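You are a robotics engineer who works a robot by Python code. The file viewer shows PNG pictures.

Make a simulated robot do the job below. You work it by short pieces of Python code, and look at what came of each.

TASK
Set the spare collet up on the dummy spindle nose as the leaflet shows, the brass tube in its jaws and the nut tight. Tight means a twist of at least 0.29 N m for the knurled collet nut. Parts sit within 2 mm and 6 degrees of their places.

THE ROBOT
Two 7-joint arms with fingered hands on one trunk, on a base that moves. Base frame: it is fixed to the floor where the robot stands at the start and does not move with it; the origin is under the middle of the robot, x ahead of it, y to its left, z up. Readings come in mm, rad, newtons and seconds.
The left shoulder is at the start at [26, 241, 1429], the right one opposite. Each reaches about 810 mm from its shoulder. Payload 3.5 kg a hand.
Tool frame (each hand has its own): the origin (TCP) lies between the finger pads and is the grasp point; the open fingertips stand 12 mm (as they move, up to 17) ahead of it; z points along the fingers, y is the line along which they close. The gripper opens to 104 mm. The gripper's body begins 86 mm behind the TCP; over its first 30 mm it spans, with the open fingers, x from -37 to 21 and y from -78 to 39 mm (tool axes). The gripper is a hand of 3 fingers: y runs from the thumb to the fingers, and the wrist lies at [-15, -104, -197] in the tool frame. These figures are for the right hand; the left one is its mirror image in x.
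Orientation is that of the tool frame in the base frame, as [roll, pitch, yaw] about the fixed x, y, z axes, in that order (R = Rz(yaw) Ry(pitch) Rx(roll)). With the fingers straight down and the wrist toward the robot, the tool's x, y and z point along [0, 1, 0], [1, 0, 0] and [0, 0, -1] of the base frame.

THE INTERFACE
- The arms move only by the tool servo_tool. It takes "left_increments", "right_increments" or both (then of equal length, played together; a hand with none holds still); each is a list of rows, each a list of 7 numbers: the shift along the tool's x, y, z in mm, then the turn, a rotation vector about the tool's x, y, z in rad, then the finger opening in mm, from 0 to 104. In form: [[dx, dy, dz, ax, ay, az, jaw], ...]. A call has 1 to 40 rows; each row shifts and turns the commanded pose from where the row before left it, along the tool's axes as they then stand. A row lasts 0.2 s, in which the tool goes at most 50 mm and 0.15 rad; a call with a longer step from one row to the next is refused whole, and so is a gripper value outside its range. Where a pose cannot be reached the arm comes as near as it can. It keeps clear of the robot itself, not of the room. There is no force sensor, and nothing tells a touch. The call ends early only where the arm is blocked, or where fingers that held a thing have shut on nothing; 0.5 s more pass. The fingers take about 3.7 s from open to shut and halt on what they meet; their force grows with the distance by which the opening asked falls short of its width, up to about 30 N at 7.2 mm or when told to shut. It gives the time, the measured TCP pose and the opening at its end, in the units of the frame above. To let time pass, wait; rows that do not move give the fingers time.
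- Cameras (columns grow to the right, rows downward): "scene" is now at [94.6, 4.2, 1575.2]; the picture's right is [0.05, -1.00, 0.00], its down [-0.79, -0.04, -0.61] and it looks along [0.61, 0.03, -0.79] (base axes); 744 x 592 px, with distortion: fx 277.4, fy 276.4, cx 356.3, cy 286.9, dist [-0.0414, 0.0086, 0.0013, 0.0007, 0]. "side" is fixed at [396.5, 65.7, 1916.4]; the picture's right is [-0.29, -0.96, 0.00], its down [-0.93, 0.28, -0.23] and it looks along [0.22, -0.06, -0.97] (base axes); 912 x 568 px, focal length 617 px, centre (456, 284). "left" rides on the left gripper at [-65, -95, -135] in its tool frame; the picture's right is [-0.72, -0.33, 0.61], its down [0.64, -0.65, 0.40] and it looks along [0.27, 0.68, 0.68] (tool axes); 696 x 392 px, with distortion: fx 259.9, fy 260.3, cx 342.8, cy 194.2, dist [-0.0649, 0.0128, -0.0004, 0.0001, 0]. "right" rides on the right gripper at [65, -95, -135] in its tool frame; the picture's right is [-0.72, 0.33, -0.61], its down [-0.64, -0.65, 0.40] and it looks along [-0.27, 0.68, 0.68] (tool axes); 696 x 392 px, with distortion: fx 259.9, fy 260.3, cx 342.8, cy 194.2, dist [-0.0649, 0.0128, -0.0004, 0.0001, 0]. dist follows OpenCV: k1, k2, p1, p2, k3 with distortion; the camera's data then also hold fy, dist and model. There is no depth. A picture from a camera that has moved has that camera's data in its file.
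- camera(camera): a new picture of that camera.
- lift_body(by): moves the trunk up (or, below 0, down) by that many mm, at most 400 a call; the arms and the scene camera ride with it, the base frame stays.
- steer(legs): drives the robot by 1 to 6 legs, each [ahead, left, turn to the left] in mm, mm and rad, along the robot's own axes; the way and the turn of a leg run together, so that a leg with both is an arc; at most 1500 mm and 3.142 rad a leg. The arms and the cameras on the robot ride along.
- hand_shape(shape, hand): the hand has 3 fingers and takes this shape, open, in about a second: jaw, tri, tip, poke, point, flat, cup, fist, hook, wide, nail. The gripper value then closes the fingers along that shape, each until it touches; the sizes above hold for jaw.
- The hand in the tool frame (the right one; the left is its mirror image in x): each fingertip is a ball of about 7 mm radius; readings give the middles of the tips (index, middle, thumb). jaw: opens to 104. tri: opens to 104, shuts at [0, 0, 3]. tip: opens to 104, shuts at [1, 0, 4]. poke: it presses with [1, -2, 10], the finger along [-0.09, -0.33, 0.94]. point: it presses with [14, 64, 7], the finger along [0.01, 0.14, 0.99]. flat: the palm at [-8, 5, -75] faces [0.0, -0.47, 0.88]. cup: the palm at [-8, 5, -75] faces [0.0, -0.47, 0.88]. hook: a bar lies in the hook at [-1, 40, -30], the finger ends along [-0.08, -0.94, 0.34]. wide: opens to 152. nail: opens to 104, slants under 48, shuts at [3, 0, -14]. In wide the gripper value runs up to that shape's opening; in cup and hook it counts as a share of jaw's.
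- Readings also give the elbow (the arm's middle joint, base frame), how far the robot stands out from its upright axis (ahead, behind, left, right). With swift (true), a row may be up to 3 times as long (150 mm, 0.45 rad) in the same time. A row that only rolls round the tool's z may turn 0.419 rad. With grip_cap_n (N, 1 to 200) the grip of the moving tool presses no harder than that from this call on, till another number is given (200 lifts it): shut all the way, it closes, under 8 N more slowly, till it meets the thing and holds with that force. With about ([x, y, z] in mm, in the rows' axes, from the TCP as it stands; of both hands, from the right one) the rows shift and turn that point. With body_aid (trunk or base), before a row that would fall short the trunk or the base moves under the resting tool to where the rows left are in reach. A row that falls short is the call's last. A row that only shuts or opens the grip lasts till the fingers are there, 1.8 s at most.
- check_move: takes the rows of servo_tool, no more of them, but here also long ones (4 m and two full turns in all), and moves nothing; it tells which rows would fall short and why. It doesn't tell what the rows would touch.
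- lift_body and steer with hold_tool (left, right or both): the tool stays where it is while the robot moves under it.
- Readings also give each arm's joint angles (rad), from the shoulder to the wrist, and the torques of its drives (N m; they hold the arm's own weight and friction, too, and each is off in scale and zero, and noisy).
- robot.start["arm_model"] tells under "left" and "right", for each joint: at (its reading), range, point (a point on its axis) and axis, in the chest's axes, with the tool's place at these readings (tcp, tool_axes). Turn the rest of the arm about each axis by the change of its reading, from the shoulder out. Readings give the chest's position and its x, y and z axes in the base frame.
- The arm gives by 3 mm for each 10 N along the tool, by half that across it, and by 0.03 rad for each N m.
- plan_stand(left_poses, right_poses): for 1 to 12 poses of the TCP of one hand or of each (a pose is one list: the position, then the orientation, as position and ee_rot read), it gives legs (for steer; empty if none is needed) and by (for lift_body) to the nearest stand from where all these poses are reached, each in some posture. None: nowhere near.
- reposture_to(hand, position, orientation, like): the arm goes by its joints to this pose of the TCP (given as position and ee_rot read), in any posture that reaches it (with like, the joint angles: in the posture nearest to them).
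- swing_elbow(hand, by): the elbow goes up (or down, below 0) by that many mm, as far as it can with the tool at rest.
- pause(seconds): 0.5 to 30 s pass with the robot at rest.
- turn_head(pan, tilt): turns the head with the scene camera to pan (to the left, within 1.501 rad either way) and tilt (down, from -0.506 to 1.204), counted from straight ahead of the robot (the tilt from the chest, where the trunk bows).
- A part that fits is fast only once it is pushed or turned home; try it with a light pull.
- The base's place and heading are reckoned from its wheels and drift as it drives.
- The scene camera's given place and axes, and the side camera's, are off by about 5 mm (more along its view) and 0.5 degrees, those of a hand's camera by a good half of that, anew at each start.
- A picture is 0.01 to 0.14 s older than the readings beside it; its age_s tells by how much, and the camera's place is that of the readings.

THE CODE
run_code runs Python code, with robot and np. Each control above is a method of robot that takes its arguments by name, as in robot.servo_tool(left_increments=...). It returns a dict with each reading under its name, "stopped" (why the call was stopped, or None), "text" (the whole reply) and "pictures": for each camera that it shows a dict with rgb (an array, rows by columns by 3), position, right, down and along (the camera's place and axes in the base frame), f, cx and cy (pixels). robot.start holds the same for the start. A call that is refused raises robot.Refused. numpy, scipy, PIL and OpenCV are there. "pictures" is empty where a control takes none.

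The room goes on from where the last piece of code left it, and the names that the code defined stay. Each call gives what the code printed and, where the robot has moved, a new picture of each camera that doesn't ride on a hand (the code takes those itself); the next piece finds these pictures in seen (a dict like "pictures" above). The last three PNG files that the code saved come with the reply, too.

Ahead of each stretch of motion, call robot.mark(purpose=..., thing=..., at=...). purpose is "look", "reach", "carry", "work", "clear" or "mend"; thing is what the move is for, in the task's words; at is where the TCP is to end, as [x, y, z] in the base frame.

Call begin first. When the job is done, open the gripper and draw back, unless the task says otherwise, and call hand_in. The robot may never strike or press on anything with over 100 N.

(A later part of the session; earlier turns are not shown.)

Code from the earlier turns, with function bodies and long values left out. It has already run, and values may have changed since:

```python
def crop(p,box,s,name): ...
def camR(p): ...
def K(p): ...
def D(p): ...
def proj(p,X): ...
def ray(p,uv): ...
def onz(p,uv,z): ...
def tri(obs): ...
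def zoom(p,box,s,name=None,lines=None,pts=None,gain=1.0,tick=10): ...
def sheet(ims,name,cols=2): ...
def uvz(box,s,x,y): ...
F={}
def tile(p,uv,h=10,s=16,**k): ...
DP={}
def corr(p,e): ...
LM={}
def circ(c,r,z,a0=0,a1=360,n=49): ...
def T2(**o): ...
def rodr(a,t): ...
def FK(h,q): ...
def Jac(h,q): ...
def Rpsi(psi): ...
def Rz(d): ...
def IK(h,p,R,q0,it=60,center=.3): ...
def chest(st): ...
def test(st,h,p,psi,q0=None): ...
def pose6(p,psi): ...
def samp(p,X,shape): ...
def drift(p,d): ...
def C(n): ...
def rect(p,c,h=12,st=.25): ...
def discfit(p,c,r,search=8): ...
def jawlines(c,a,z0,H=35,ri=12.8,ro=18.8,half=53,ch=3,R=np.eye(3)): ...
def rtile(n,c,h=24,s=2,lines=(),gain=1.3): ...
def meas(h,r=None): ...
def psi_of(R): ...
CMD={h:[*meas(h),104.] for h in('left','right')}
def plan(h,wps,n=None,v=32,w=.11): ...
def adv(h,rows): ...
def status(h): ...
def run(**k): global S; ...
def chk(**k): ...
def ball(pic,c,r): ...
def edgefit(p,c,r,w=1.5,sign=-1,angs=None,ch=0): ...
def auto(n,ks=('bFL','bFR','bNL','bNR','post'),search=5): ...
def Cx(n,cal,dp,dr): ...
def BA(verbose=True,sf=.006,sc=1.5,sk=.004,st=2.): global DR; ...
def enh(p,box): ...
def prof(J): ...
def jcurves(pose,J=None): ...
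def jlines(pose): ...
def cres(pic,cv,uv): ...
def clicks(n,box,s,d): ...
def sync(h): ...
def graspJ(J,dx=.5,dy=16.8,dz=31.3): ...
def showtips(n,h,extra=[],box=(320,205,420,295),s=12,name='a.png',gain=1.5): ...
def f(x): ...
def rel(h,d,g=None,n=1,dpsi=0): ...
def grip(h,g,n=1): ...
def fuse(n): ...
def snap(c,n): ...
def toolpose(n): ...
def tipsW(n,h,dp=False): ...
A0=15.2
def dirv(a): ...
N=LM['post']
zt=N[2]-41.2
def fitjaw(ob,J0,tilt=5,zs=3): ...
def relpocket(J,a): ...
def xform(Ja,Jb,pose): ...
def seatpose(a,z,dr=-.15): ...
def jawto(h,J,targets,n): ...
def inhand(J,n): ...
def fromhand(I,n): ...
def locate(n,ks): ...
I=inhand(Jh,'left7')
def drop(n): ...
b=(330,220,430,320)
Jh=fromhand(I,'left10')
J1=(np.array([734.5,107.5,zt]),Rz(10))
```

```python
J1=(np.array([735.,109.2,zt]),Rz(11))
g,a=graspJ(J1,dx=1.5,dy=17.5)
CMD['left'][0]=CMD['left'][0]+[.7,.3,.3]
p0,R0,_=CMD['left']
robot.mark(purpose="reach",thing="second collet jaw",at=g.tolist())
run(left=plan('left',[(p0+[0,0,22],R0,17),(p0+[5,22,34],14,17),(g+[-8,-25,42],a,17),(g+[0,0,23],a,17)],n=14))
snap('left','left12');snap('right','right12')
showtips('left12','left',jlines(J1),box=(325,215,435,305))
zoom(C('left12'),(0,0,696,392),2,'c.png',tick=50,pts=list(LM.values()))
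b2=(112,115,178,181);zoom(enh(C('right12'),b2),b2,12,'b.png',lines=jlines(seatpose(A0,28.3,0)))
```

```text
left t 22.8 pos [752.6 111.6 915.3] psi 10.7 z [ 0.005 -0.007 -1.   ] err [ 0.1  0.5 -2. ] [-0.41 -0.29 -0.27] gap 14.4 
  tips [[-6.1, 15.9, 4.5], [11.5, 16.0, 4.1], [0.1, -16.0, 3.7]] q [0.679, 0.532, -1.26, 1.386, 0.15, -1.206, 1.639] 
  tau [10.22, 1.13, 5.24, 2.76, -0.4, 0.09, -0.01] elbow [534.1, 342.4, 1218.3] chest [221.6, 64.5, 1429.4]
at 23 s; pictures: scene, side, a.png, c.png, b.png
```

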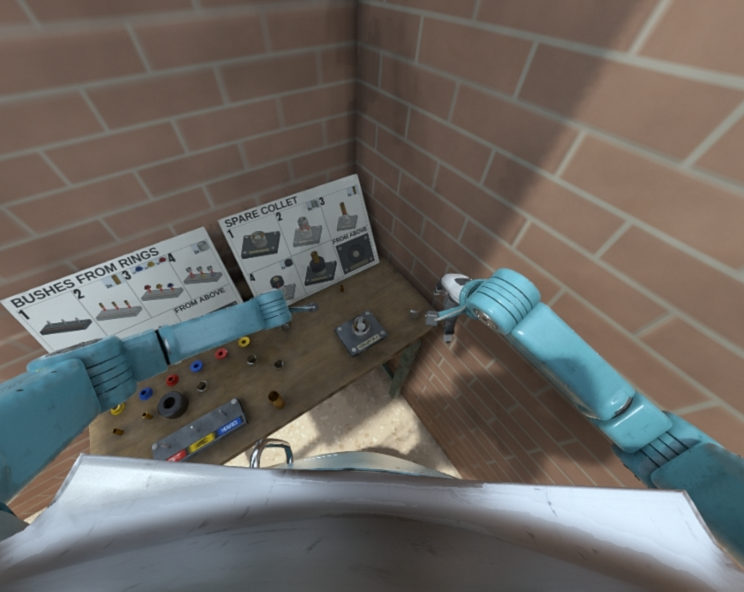

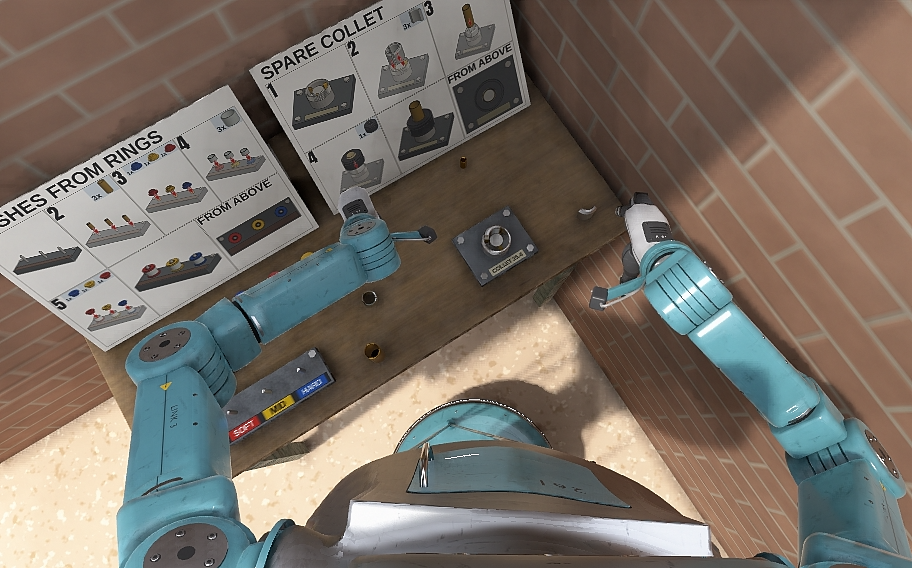

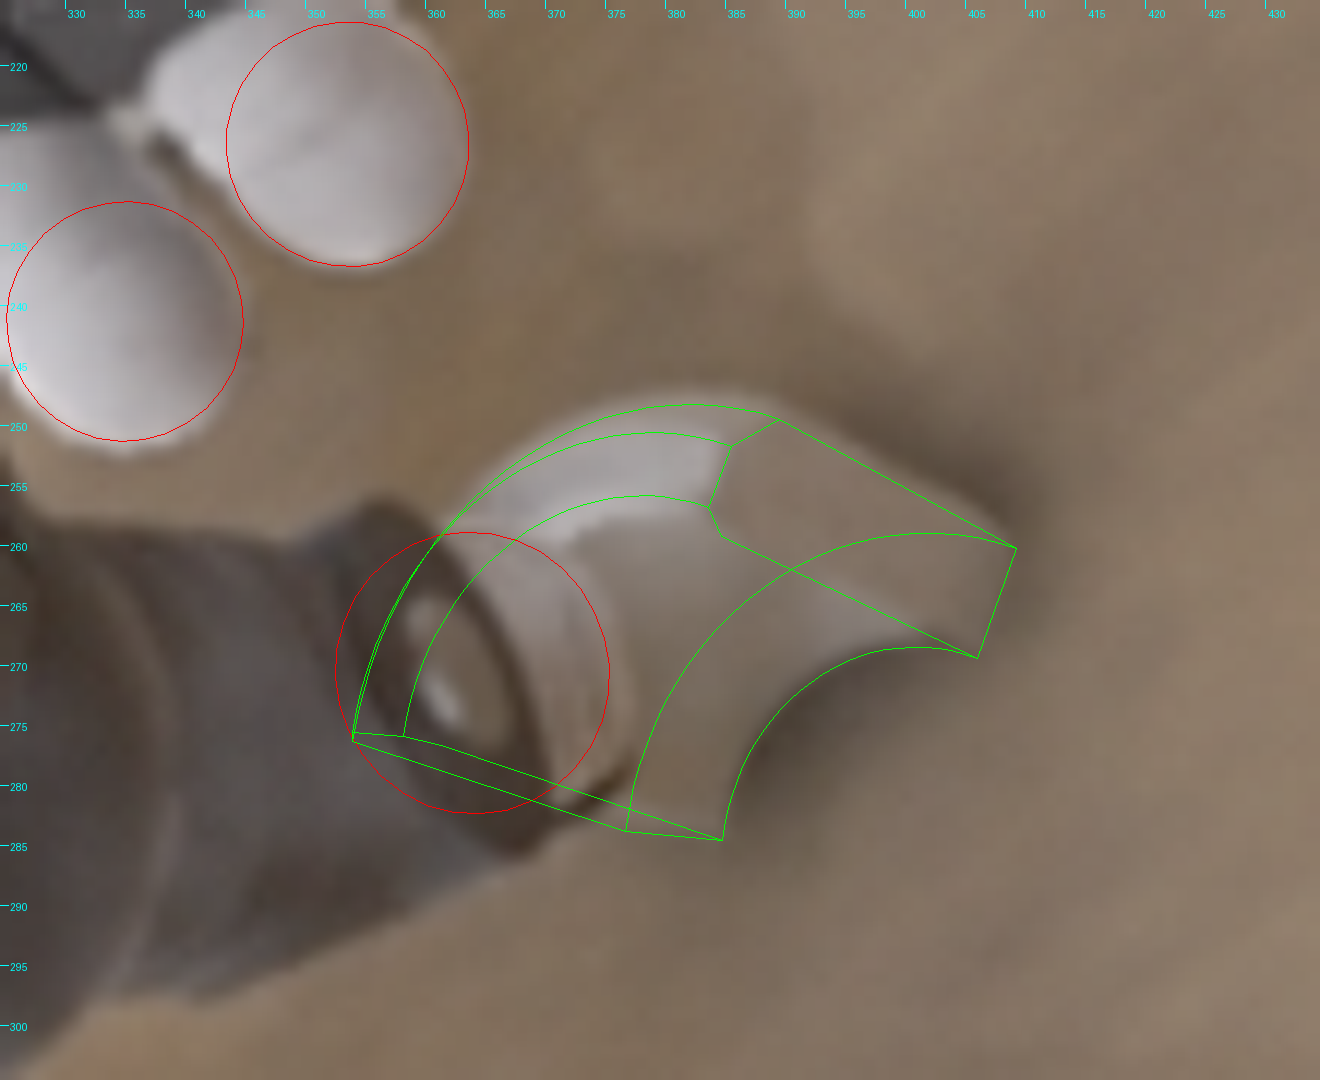

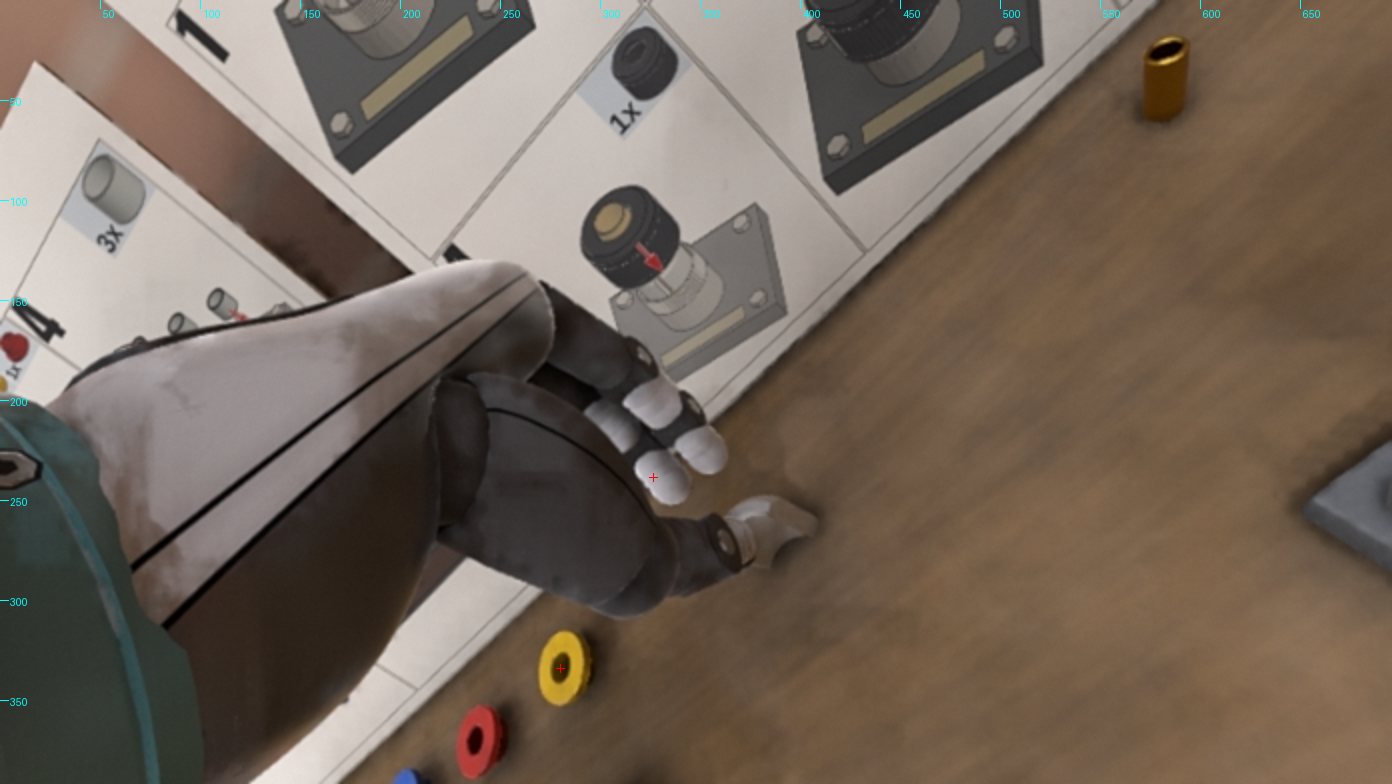

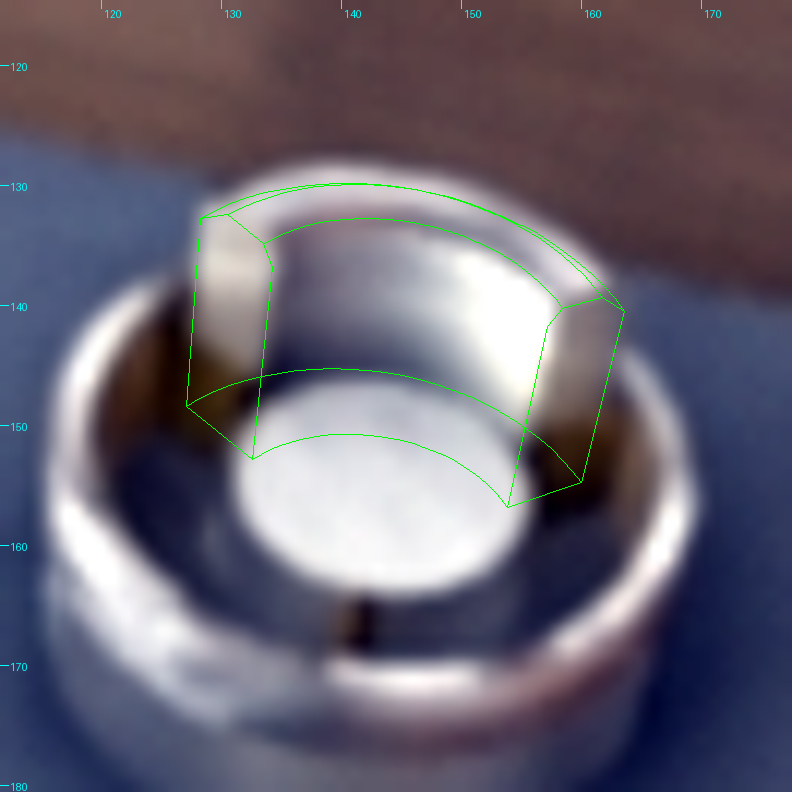

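```python
J1=(J1[0]+.6*dirv(11),Rz(11));g,a=graspJ(J1,dx=1.5,dy=17.5)
run(left=rel('left',g-toolpose('left12')[0]+[0,0,-.4],n=3))
snap('left','left13')
showtips('left13','left',jlines(J1));print((toolpose('left13')[0]-g)@J1[1])
```

```text
left t 23.7 pos [751.9 109.9 894.7] psi 10.7 z [ 0.005 -0.005 -1.   ] err [-1.4 -0.6 -0.7] [-0.3  -0.27 -0.27] gap 14.4 
  tips [[-6.1, 15.9, 4.5], [11.5, 16.0, 4.1], [0.1, -16.0, 3.7]] q [0.679, 0.492, -1.295, 1.286, 0.136, -1.138, 1.669] 
  tau [10.06, 0.7, 4.88, 2.01, -0.45, 0.16, 0.01] elbow [534.0, 330.7, 1214.0] chest [220.8, 63.9, 1430.3]
[-0.951 -0.648  0.431]
at 24 s; pictures: scene, side, a.png
```

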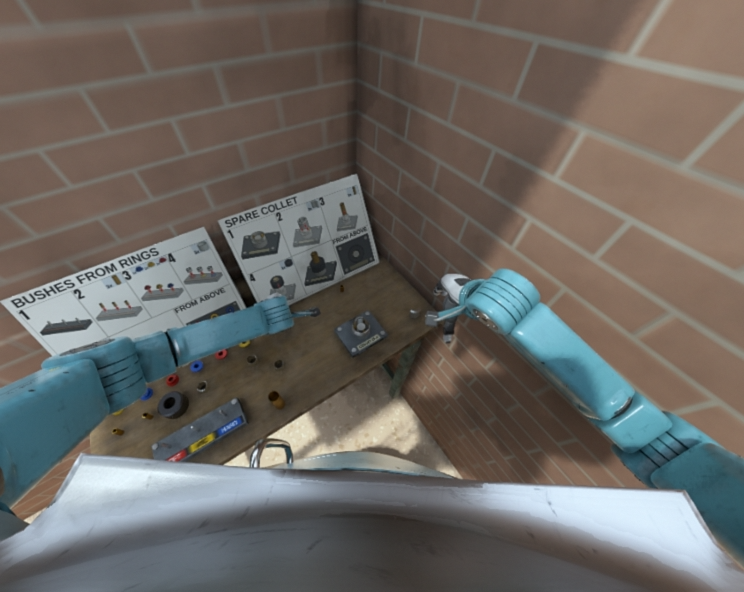

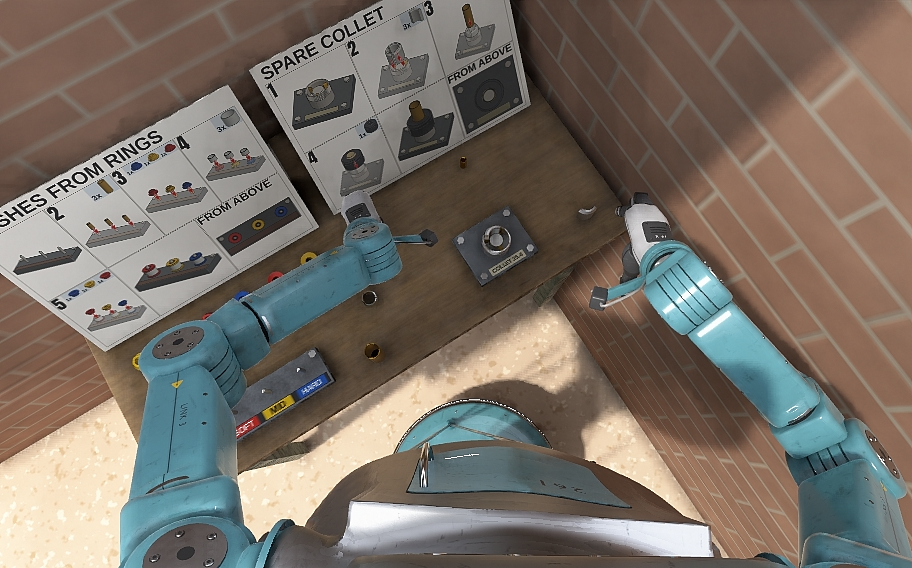

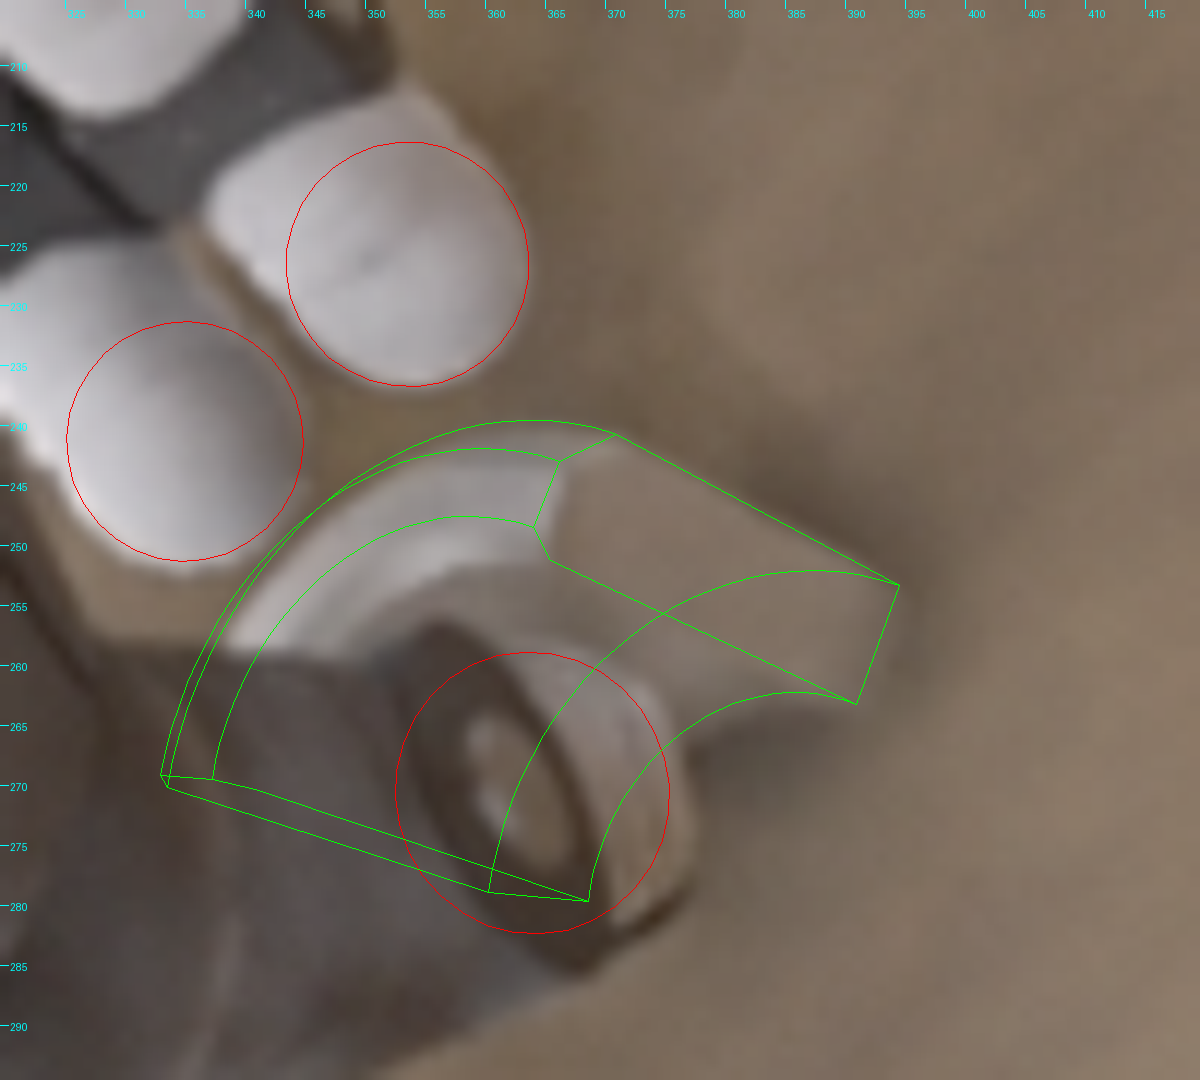

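```python
run(left=grip('left',0),grip_cap_n=7)
snap('left','left14')
A1=A0-120
def toolfor(J,I):
    R=J[1]@I[1].T;return J[0]-R@I[0],R
tp,tR=toolfor(seatpose(A1,68),I);print(tp)
p0,R0,_=CMD['left']
rows=plan('left',[(p0+[0,0,25],10,0),(p0*.8+tp*.2+[0,0,55],-15,0),(p0*.22+tp*.78+[0,0,28],-85,0),(tp,tR,0)],n=22)
print(np.abs(np.array(rows)).max(0));chk(left=rows)
showtips('left14','left',jlines(fromhand(I,'left14')))
```

```text
left t 25.0 pos [751.7 110.1 894.5] psi 10.7 z [ 0.005 -0.005 -1.   ] err [-1.6 -0.4 -0.9] [-0.3  -0.27 -0.27] gap 2.0 
  tips [[-5.6, 8.8, 4.9], [10.7, 8.3, 4.4], [-0.4, -9.0, 3.0]] q [0.677, 0.492, -1.295, 1.285, 0.136, -1.138, 1.669] 
  tau [10.67, 0.58, 4.86, 2.39, -0.4, 0.11, -0.02] elbow [533.2, 333.4, 1211.5] chest [220.7, 64.0, 1430.3]
[ 659.2   -109.543  964.452]
[13.643 11.188 17.6    0.009  0.006  0.122  0.   ]
every row is in reach
left fingertips at the last pose, as now bent (base frame): [[651.0, -115.0, 961.0], [667.0, -120.0, 961.0], [661.0, -101.0, 961.0]]
at 25 s; pictures: scene, side, a.png
```

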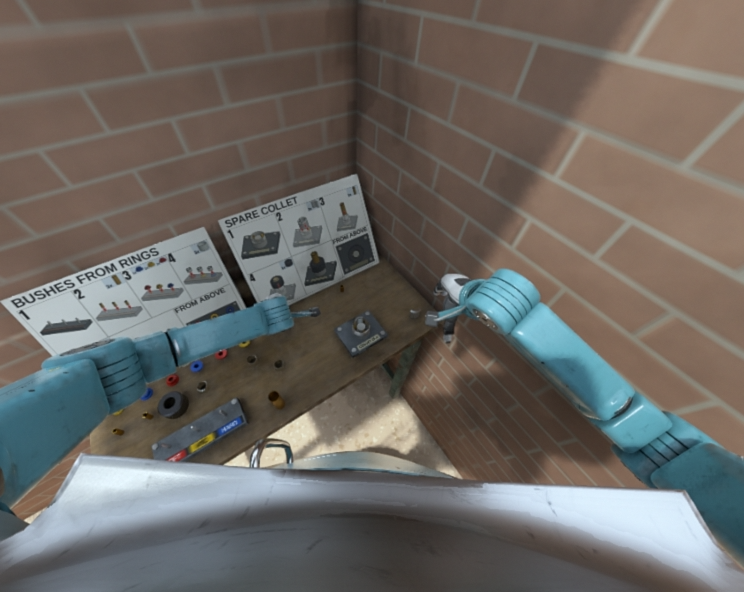

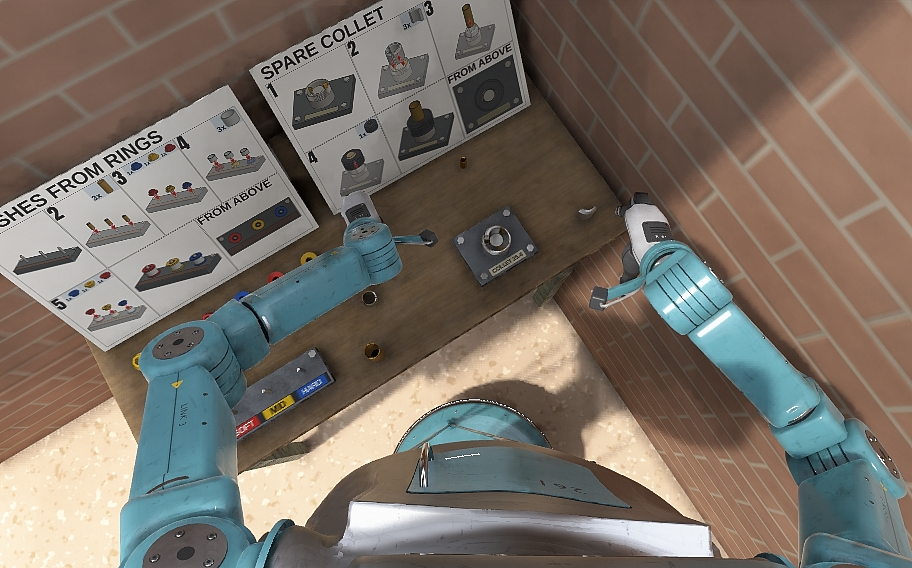

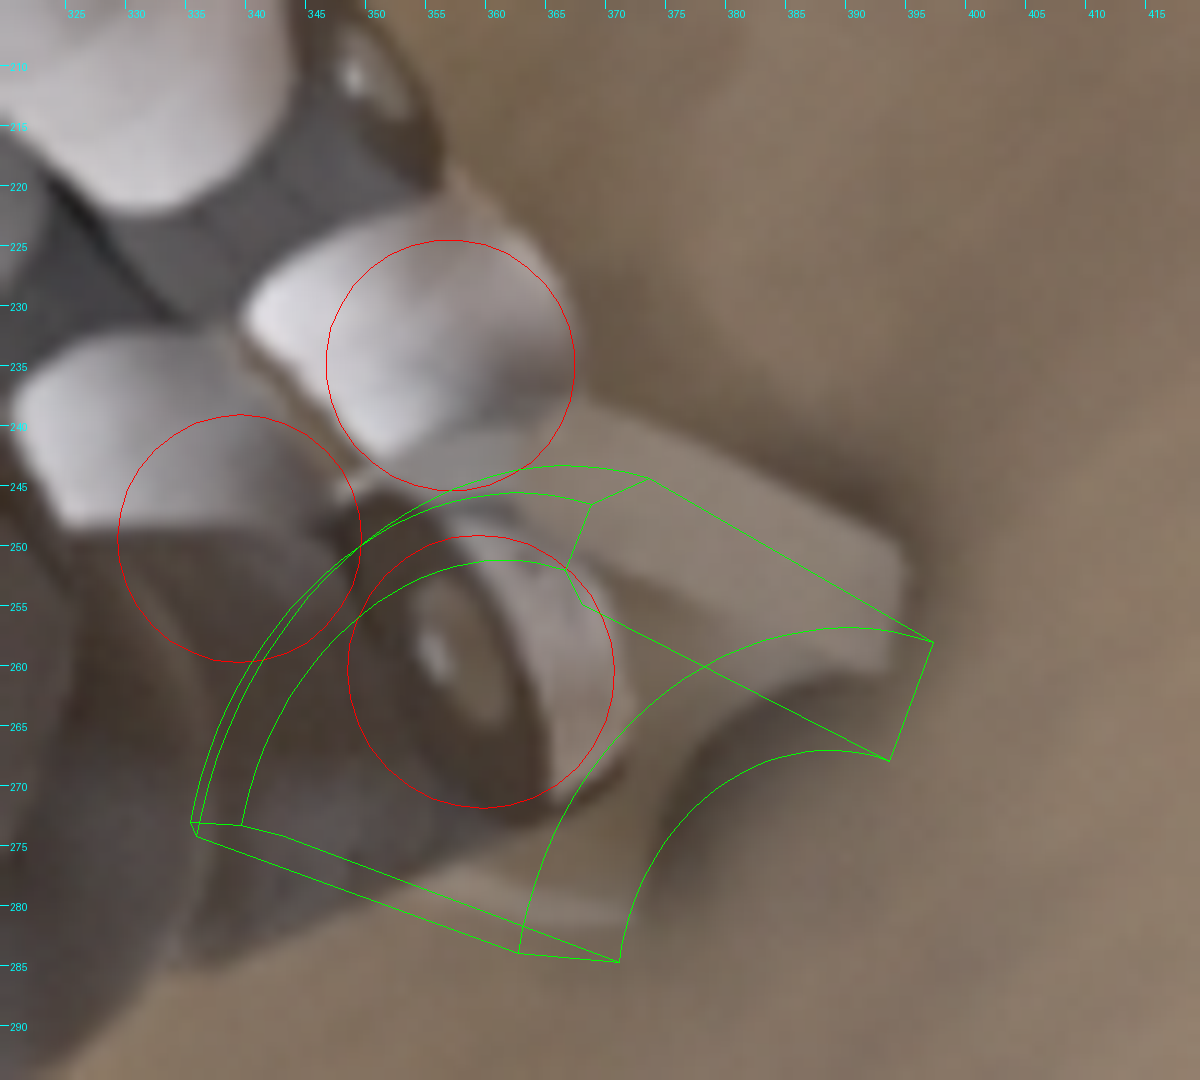

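```python
ob=clicks('left14',(320,205),12,{'3A':(530,432),'2A':(512,505),'oA':[(700,448),(800,494),(880,535)],'0A':(885,680),'iA':[(680,592),(780,638)],'0':[(820,678),(740,712),(680,780),(645,860)],'0B':(630,915),'iB':[(520,882)],'oB':[(420,903),(480,920)]})
Jh=fitjaw(ob,J1,tilt=2,zs=.5);I=inhand(Jh,'left14');print(I[0])
tp,tR=toolfor(seatpose(A1,68.5),I);print(tp,psi_of(tR))
CMD['left'][0]=CMD['left'][0]+[-.7,0,-.5]
p0,R0,_=CMD['left']
rows=plan('left',[(p0+[0,0,25],10,0),(p0*.8+tp*.2+[0,0,55],-15,0),(p0*.22+tp*.78+[0,0,28],-85,0),(tp,tR,0)],n=22)
robot.mark(purpose="carry",thing="second collet jaw into the spindle nose",at=(tp-[0,0,40]).tolist())
run(left=rows)
snap('left','left15');snap('right','right15');snap('side','side15')
Jh=fromhand(I,'left15');relpocket(Jh,A1)
b=(335,225,455,325);zoom(enh(C('left15'),b),b,11,'a.png',tick=5,lines=jlines(Jh))
zoom(C('left15'),(0,0,696,392),2,'c.png',tick=50,pts=list(LM.values()))
b2=(70,100,210,215);zoom(C('right15'),b2,9,'b.png',lines=jlines(Jh))
```

```text
fit [-0.82 -3.52  0.57 -3.16  1.99  8.39] sd [0.33 0.36 0.67 0.37 0.48 0.8 ] rms px 0.43
[ -1.249 -17.99   30.897]
[ 659.272 -107.176  963.031] -113.56395640048541
left t 30.0 pos [ 659.5 -106.7  963.9] psi -113.7 z [ 0.036 -0.055 -0.998] err [0.2 0.5 0.9] [-0.14 -0.21 -0.09] gap 2.4 
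  tips [[-5.6, 8.8, 4.9], [10.7, 8.3, 4.4], [-0.4, -9.0, 3.0]] q [1.033, 0.154, -1.522, 0.841, 1.857, -0.798, -1.283] 
  tau [13.39, -1.6, 5.38, 1.43, 0.64, 0.21, -0.04] elbow [572.7, 208.5, 1270.7] chest [220.8, 64.1, 1429.8]
bottom mid (rad,tan,z) [15.79  0.88 69.59] top mid [ 15.72   0.72 104.59] rot [ 0.3 -0.1 -0. ]
at 30 s; pictures: scene, side, a.png, c.png, b.png
```

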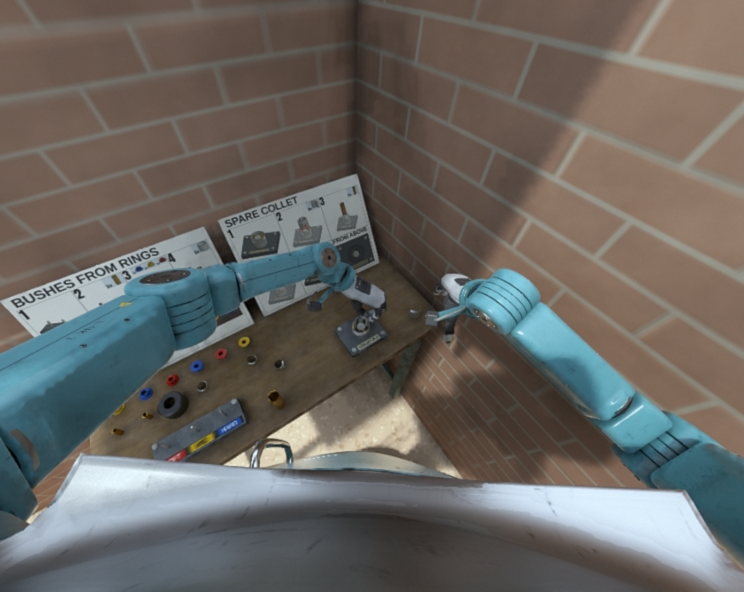

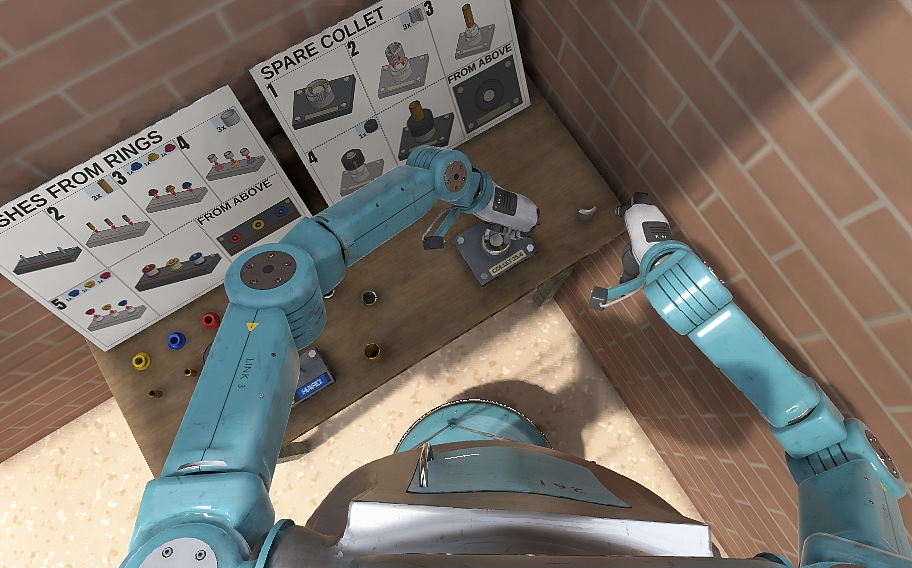

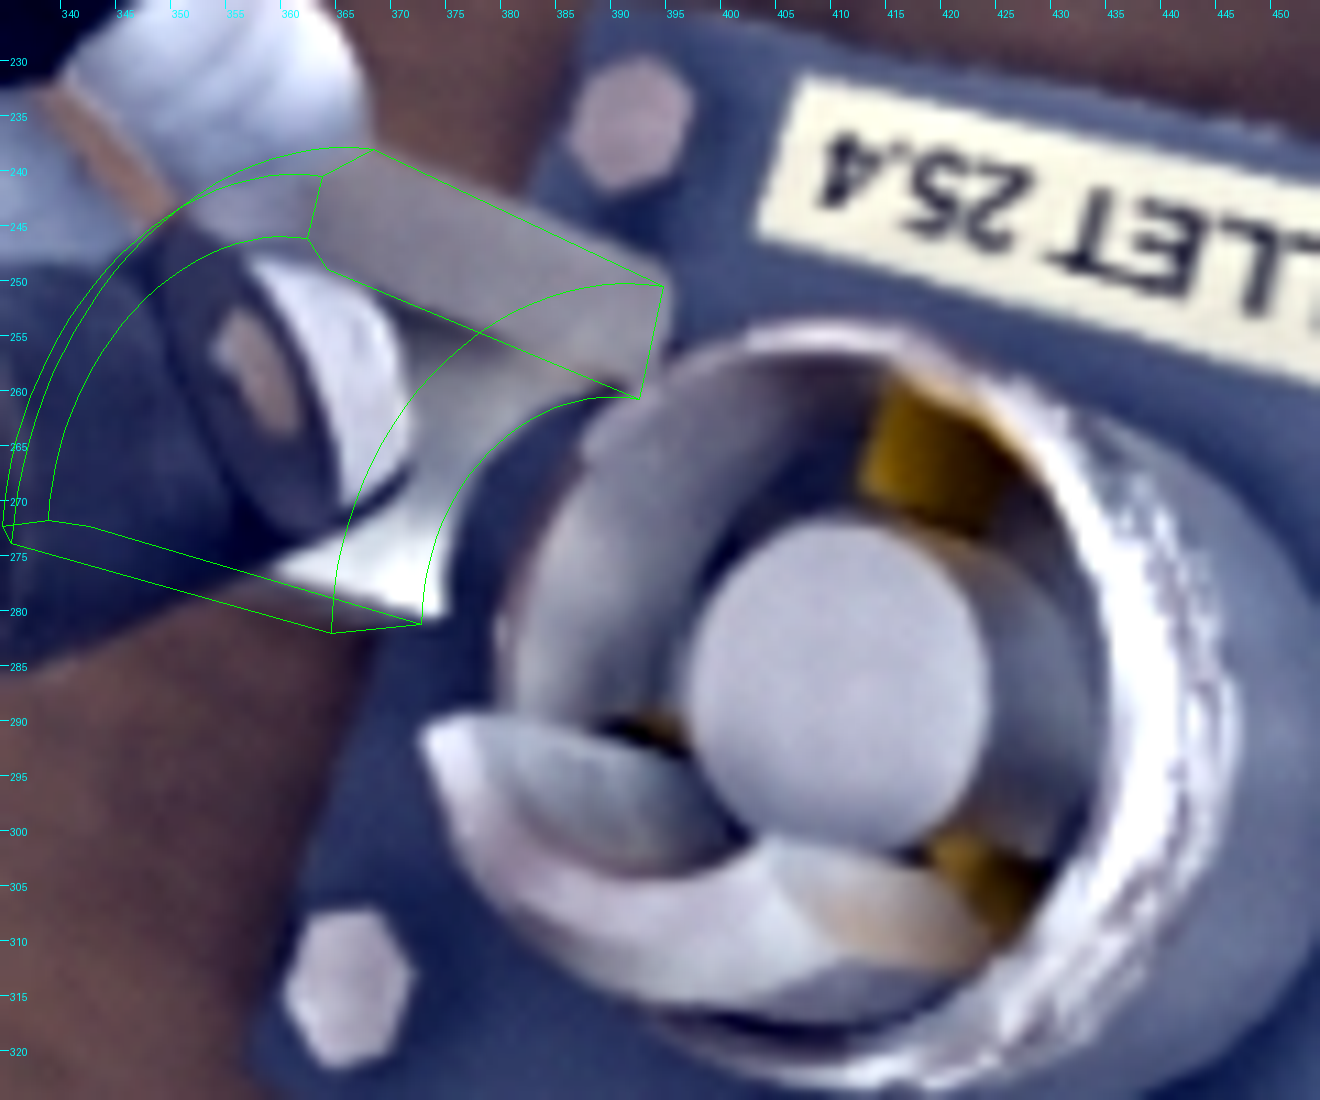

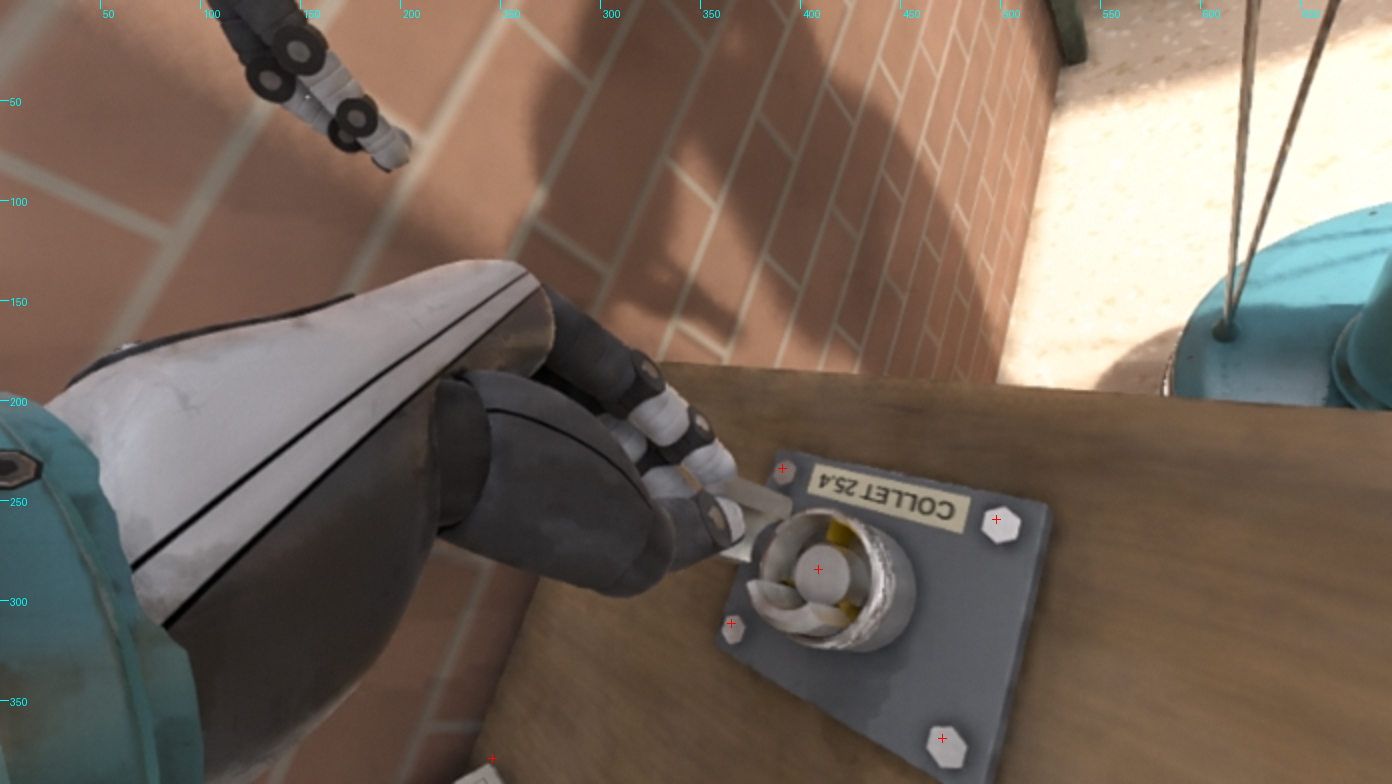

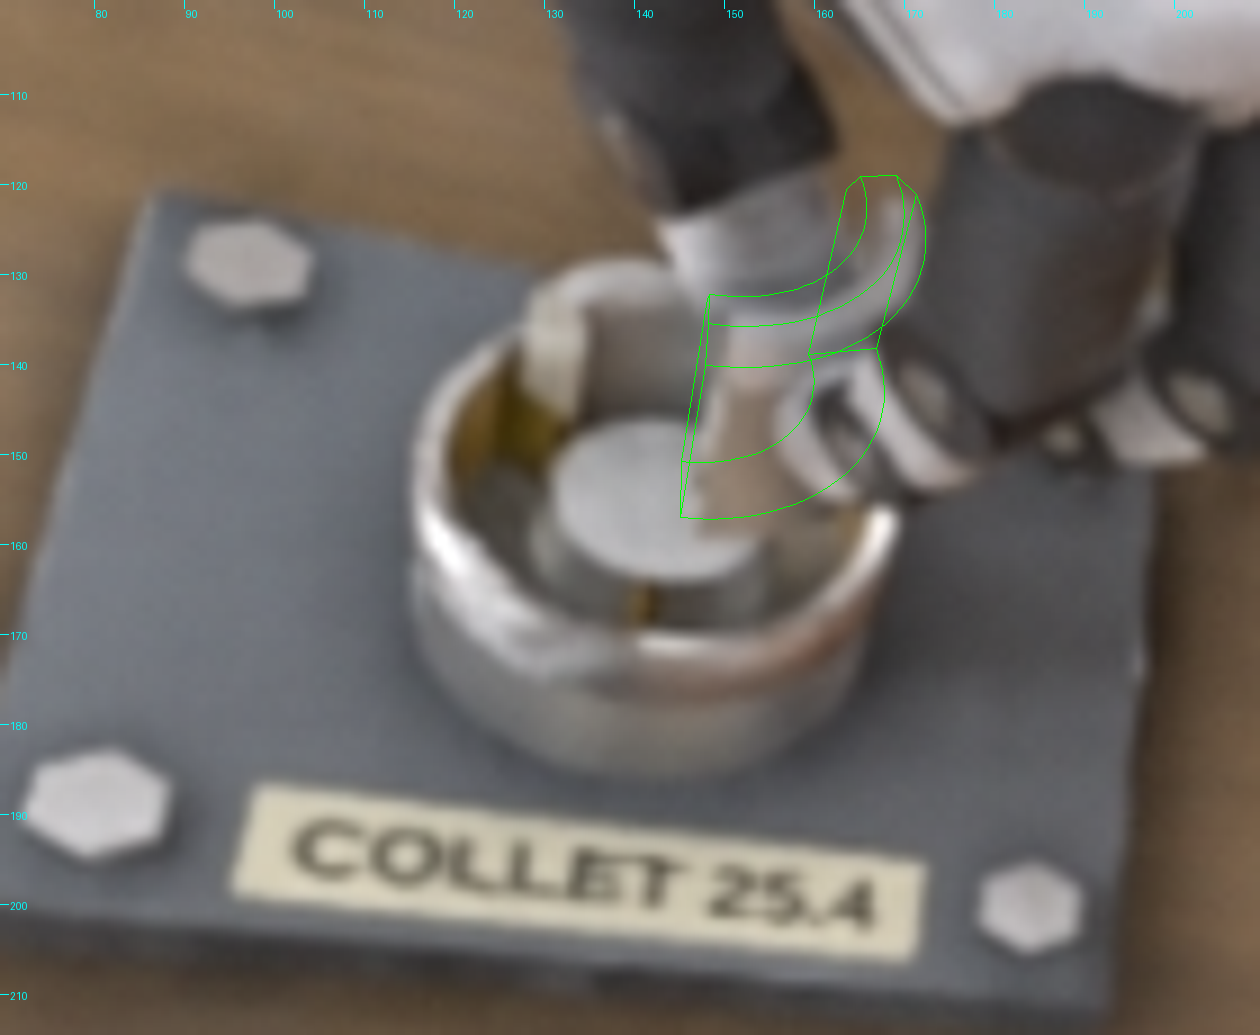

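```python
auto('left15',('bFL','bFR','bNL','bNR'));auto('right15',('bFL','bNL','bNR'))
for n in('left9','left10','left11','right2','right3','right6'): 
    for k in F: F[k].pop(n,None)
BA(False);N=LM['post'];zt=N[2]-41.2;print(DP['left15'],DP['right15'])
ob=clicks('left15',(335,225),11,{'3A':(325,178),'2A':(307,240),'oA':[(450,176),(550,222),(630,260)],'0A':(655,392),'iA':[(440,322),(520,350),(590,372)],'0':[(590,400),(530,425),(480,472),(455,530),(447,585)],'0B':(445,617),'iB':[(310,583),(390,607)]})
ob2=clicks('right15',(70,100),9,{'3A':(728,337),'oA':[(720,420),(708,480)],'5A':(698,532),'5':[(740,537)],'4':[(750,385),(927,235),(905,310)]})
Jh0=fromhand(I,'left15')
Jh=fitjaw(ob,Jh0,zs=1);relpocket(Jh,A1)
Jh=fitjaw(ob+ob2,Jh0,zs=1);relpocket(Jh,A1)
I2=inhand(Jh,'left15');print(I2[0])
ob0=clicks('left15',(335,225),11,{'3A':(420,738),'2A':(458,715),'2B':(765,862),'3B':(835,957),'4B':(935,975),'1B':(780,832),'3':[(470,870),(570,965),(700,1003),(780,990)],'iA':[(560,727)],'iB':[(860,850)],'1':[(520,840),(620,878),(720,865)]})
Ja=fitjaw(ob0,seatpose(A0,28.3,0),zs=.5);relpocket(Ja,A0)
b=(335,225,455,325);zoom(enh(C('left15'),b),b,11,'a.png',tick=5,lines=jlines(Jh)+jlines(Ja)+[circ(N,11.3,N[2])])
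b2=(125,110,185,170);sheet([zoom(enh(C('right15'),b2),b2,13,lines=jlines(Jh)),zoom(enh(C('right15'),b2),b2,13)],'b.png')
```

```text
left15 bFL [472.7 373. ] [1.28 2.16] r 6.08
left15 bFR [366.1 314.2] [1.34 1.84] r 6.16
left15 bNL [500.  261.9] [1.02 2.08] r 6.11
left15 bNR [391.7 235.7] [1.   1.74] r 5.97
right15 bFL [ 97.2 128.7] [-0.08 -0.14] r 6.07
right15 bNL [ 80.4 188.7] [-0.07 -0.06] r 6.09
right15 bNR [184.1 200.3] [-0.   -0.11] r 6.14
chi2 77.01087932380429 199 drift [-4.023 -4.468 -0.002]
scene [-0.999 -0.577  1.68 ] [ 0.2    0.061 -0.167] [-0.    -0.277  0.574 -0.   ] sd [2.2 2.3 3.6] [0.2  0.21 0.11] [0.004 1.08  1.008 0.004]
right [ 1.035 -2.234  2.232] [ 0.1    0.096 -0.052] [ 0.002 -0.304  0.032  0.001] sd [1.1 1.  1.7] [0.15 0.15 0.11] [0.004 0.888 0.826 0.002]
left [-1.337 -1.271  8.412] [-0.095 -0.024 -0.107] [ 0.001 -0.811 -0.222 -0.001] sd [0.5 0.4 0.7] [0.1  0.12 0.07] [0.002 0.629 0.523 0.001]
side [-0.894  1.556 -0.593] [-0.175 -0.092 -0.197] [-0.002  0.175 -0.735 -0.   ] sd [2.6 2.8 4.4] [0.18 0.17 0.12] [0.004 1.39  1.375 0.   ]
post [667.5 -91.  903.4] sd [0.3 0.2 0.8] maxres 0.33
tubeTop [539.8 159.  930.5] sd [0.6 0.6 1. ] maxres 0.18
lfBL [806.5 169.2 861.9] sd [1.2 0.8 1.5] maxres 0.52
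tips [array([ 1. , -0.1]), array([-1.6, -0.2]), array([ 1.5, -1.3]), array([ 0.6, -0.3]), array([-0. , -1.3]), array([ 0.8, -1.2]), array([ 0.3, -0.2]), array([0.8, 0.4])]
[ 0.131 -0.039  0.261  0.     0.    -0.   ] [-0.049 -0.054 -0.049  0.    -0.     0.   ]
fit [-0.6   0.15 -0.31 -1.9   0.58 -1.14] sd [0.2  0.61 0.85 0.32 0.47 0.85] rms px 0.28
bottom mid (rad,tan,z) [17.15 -1.09 69.63] top mid [ 17.45  -0.08 104.62] rot [-1.7  0.5 -1.2]
fit [-0.76 -0.31 -1.12 -1.46 -0.41  2.2 ] sd [0.15 0.2  0.24 0.32 0.4  0.85] rms px 0.47
bottom mid (rad,tan,z) [17.63 -0.16 69.1 ] top mid [ 17.29   0.58 104.09] rot [-1.2 -0.5  2.2]
[ -1.887 -17.44   32.003]
fit [  2.2   -7.83   0.44 -13.79   3.31  -2.18] sd [1.67 1.99 0.62 3.81 2.15 0.71] rms px 2.04
bottom mid (rad,tan,z) [16.63 -8.87 27.87] top mid [18.79 -0.57 61.8 ] rot [-13.8   3.3  -2.2]
at 30 s; pictures: a.png, b.png
```

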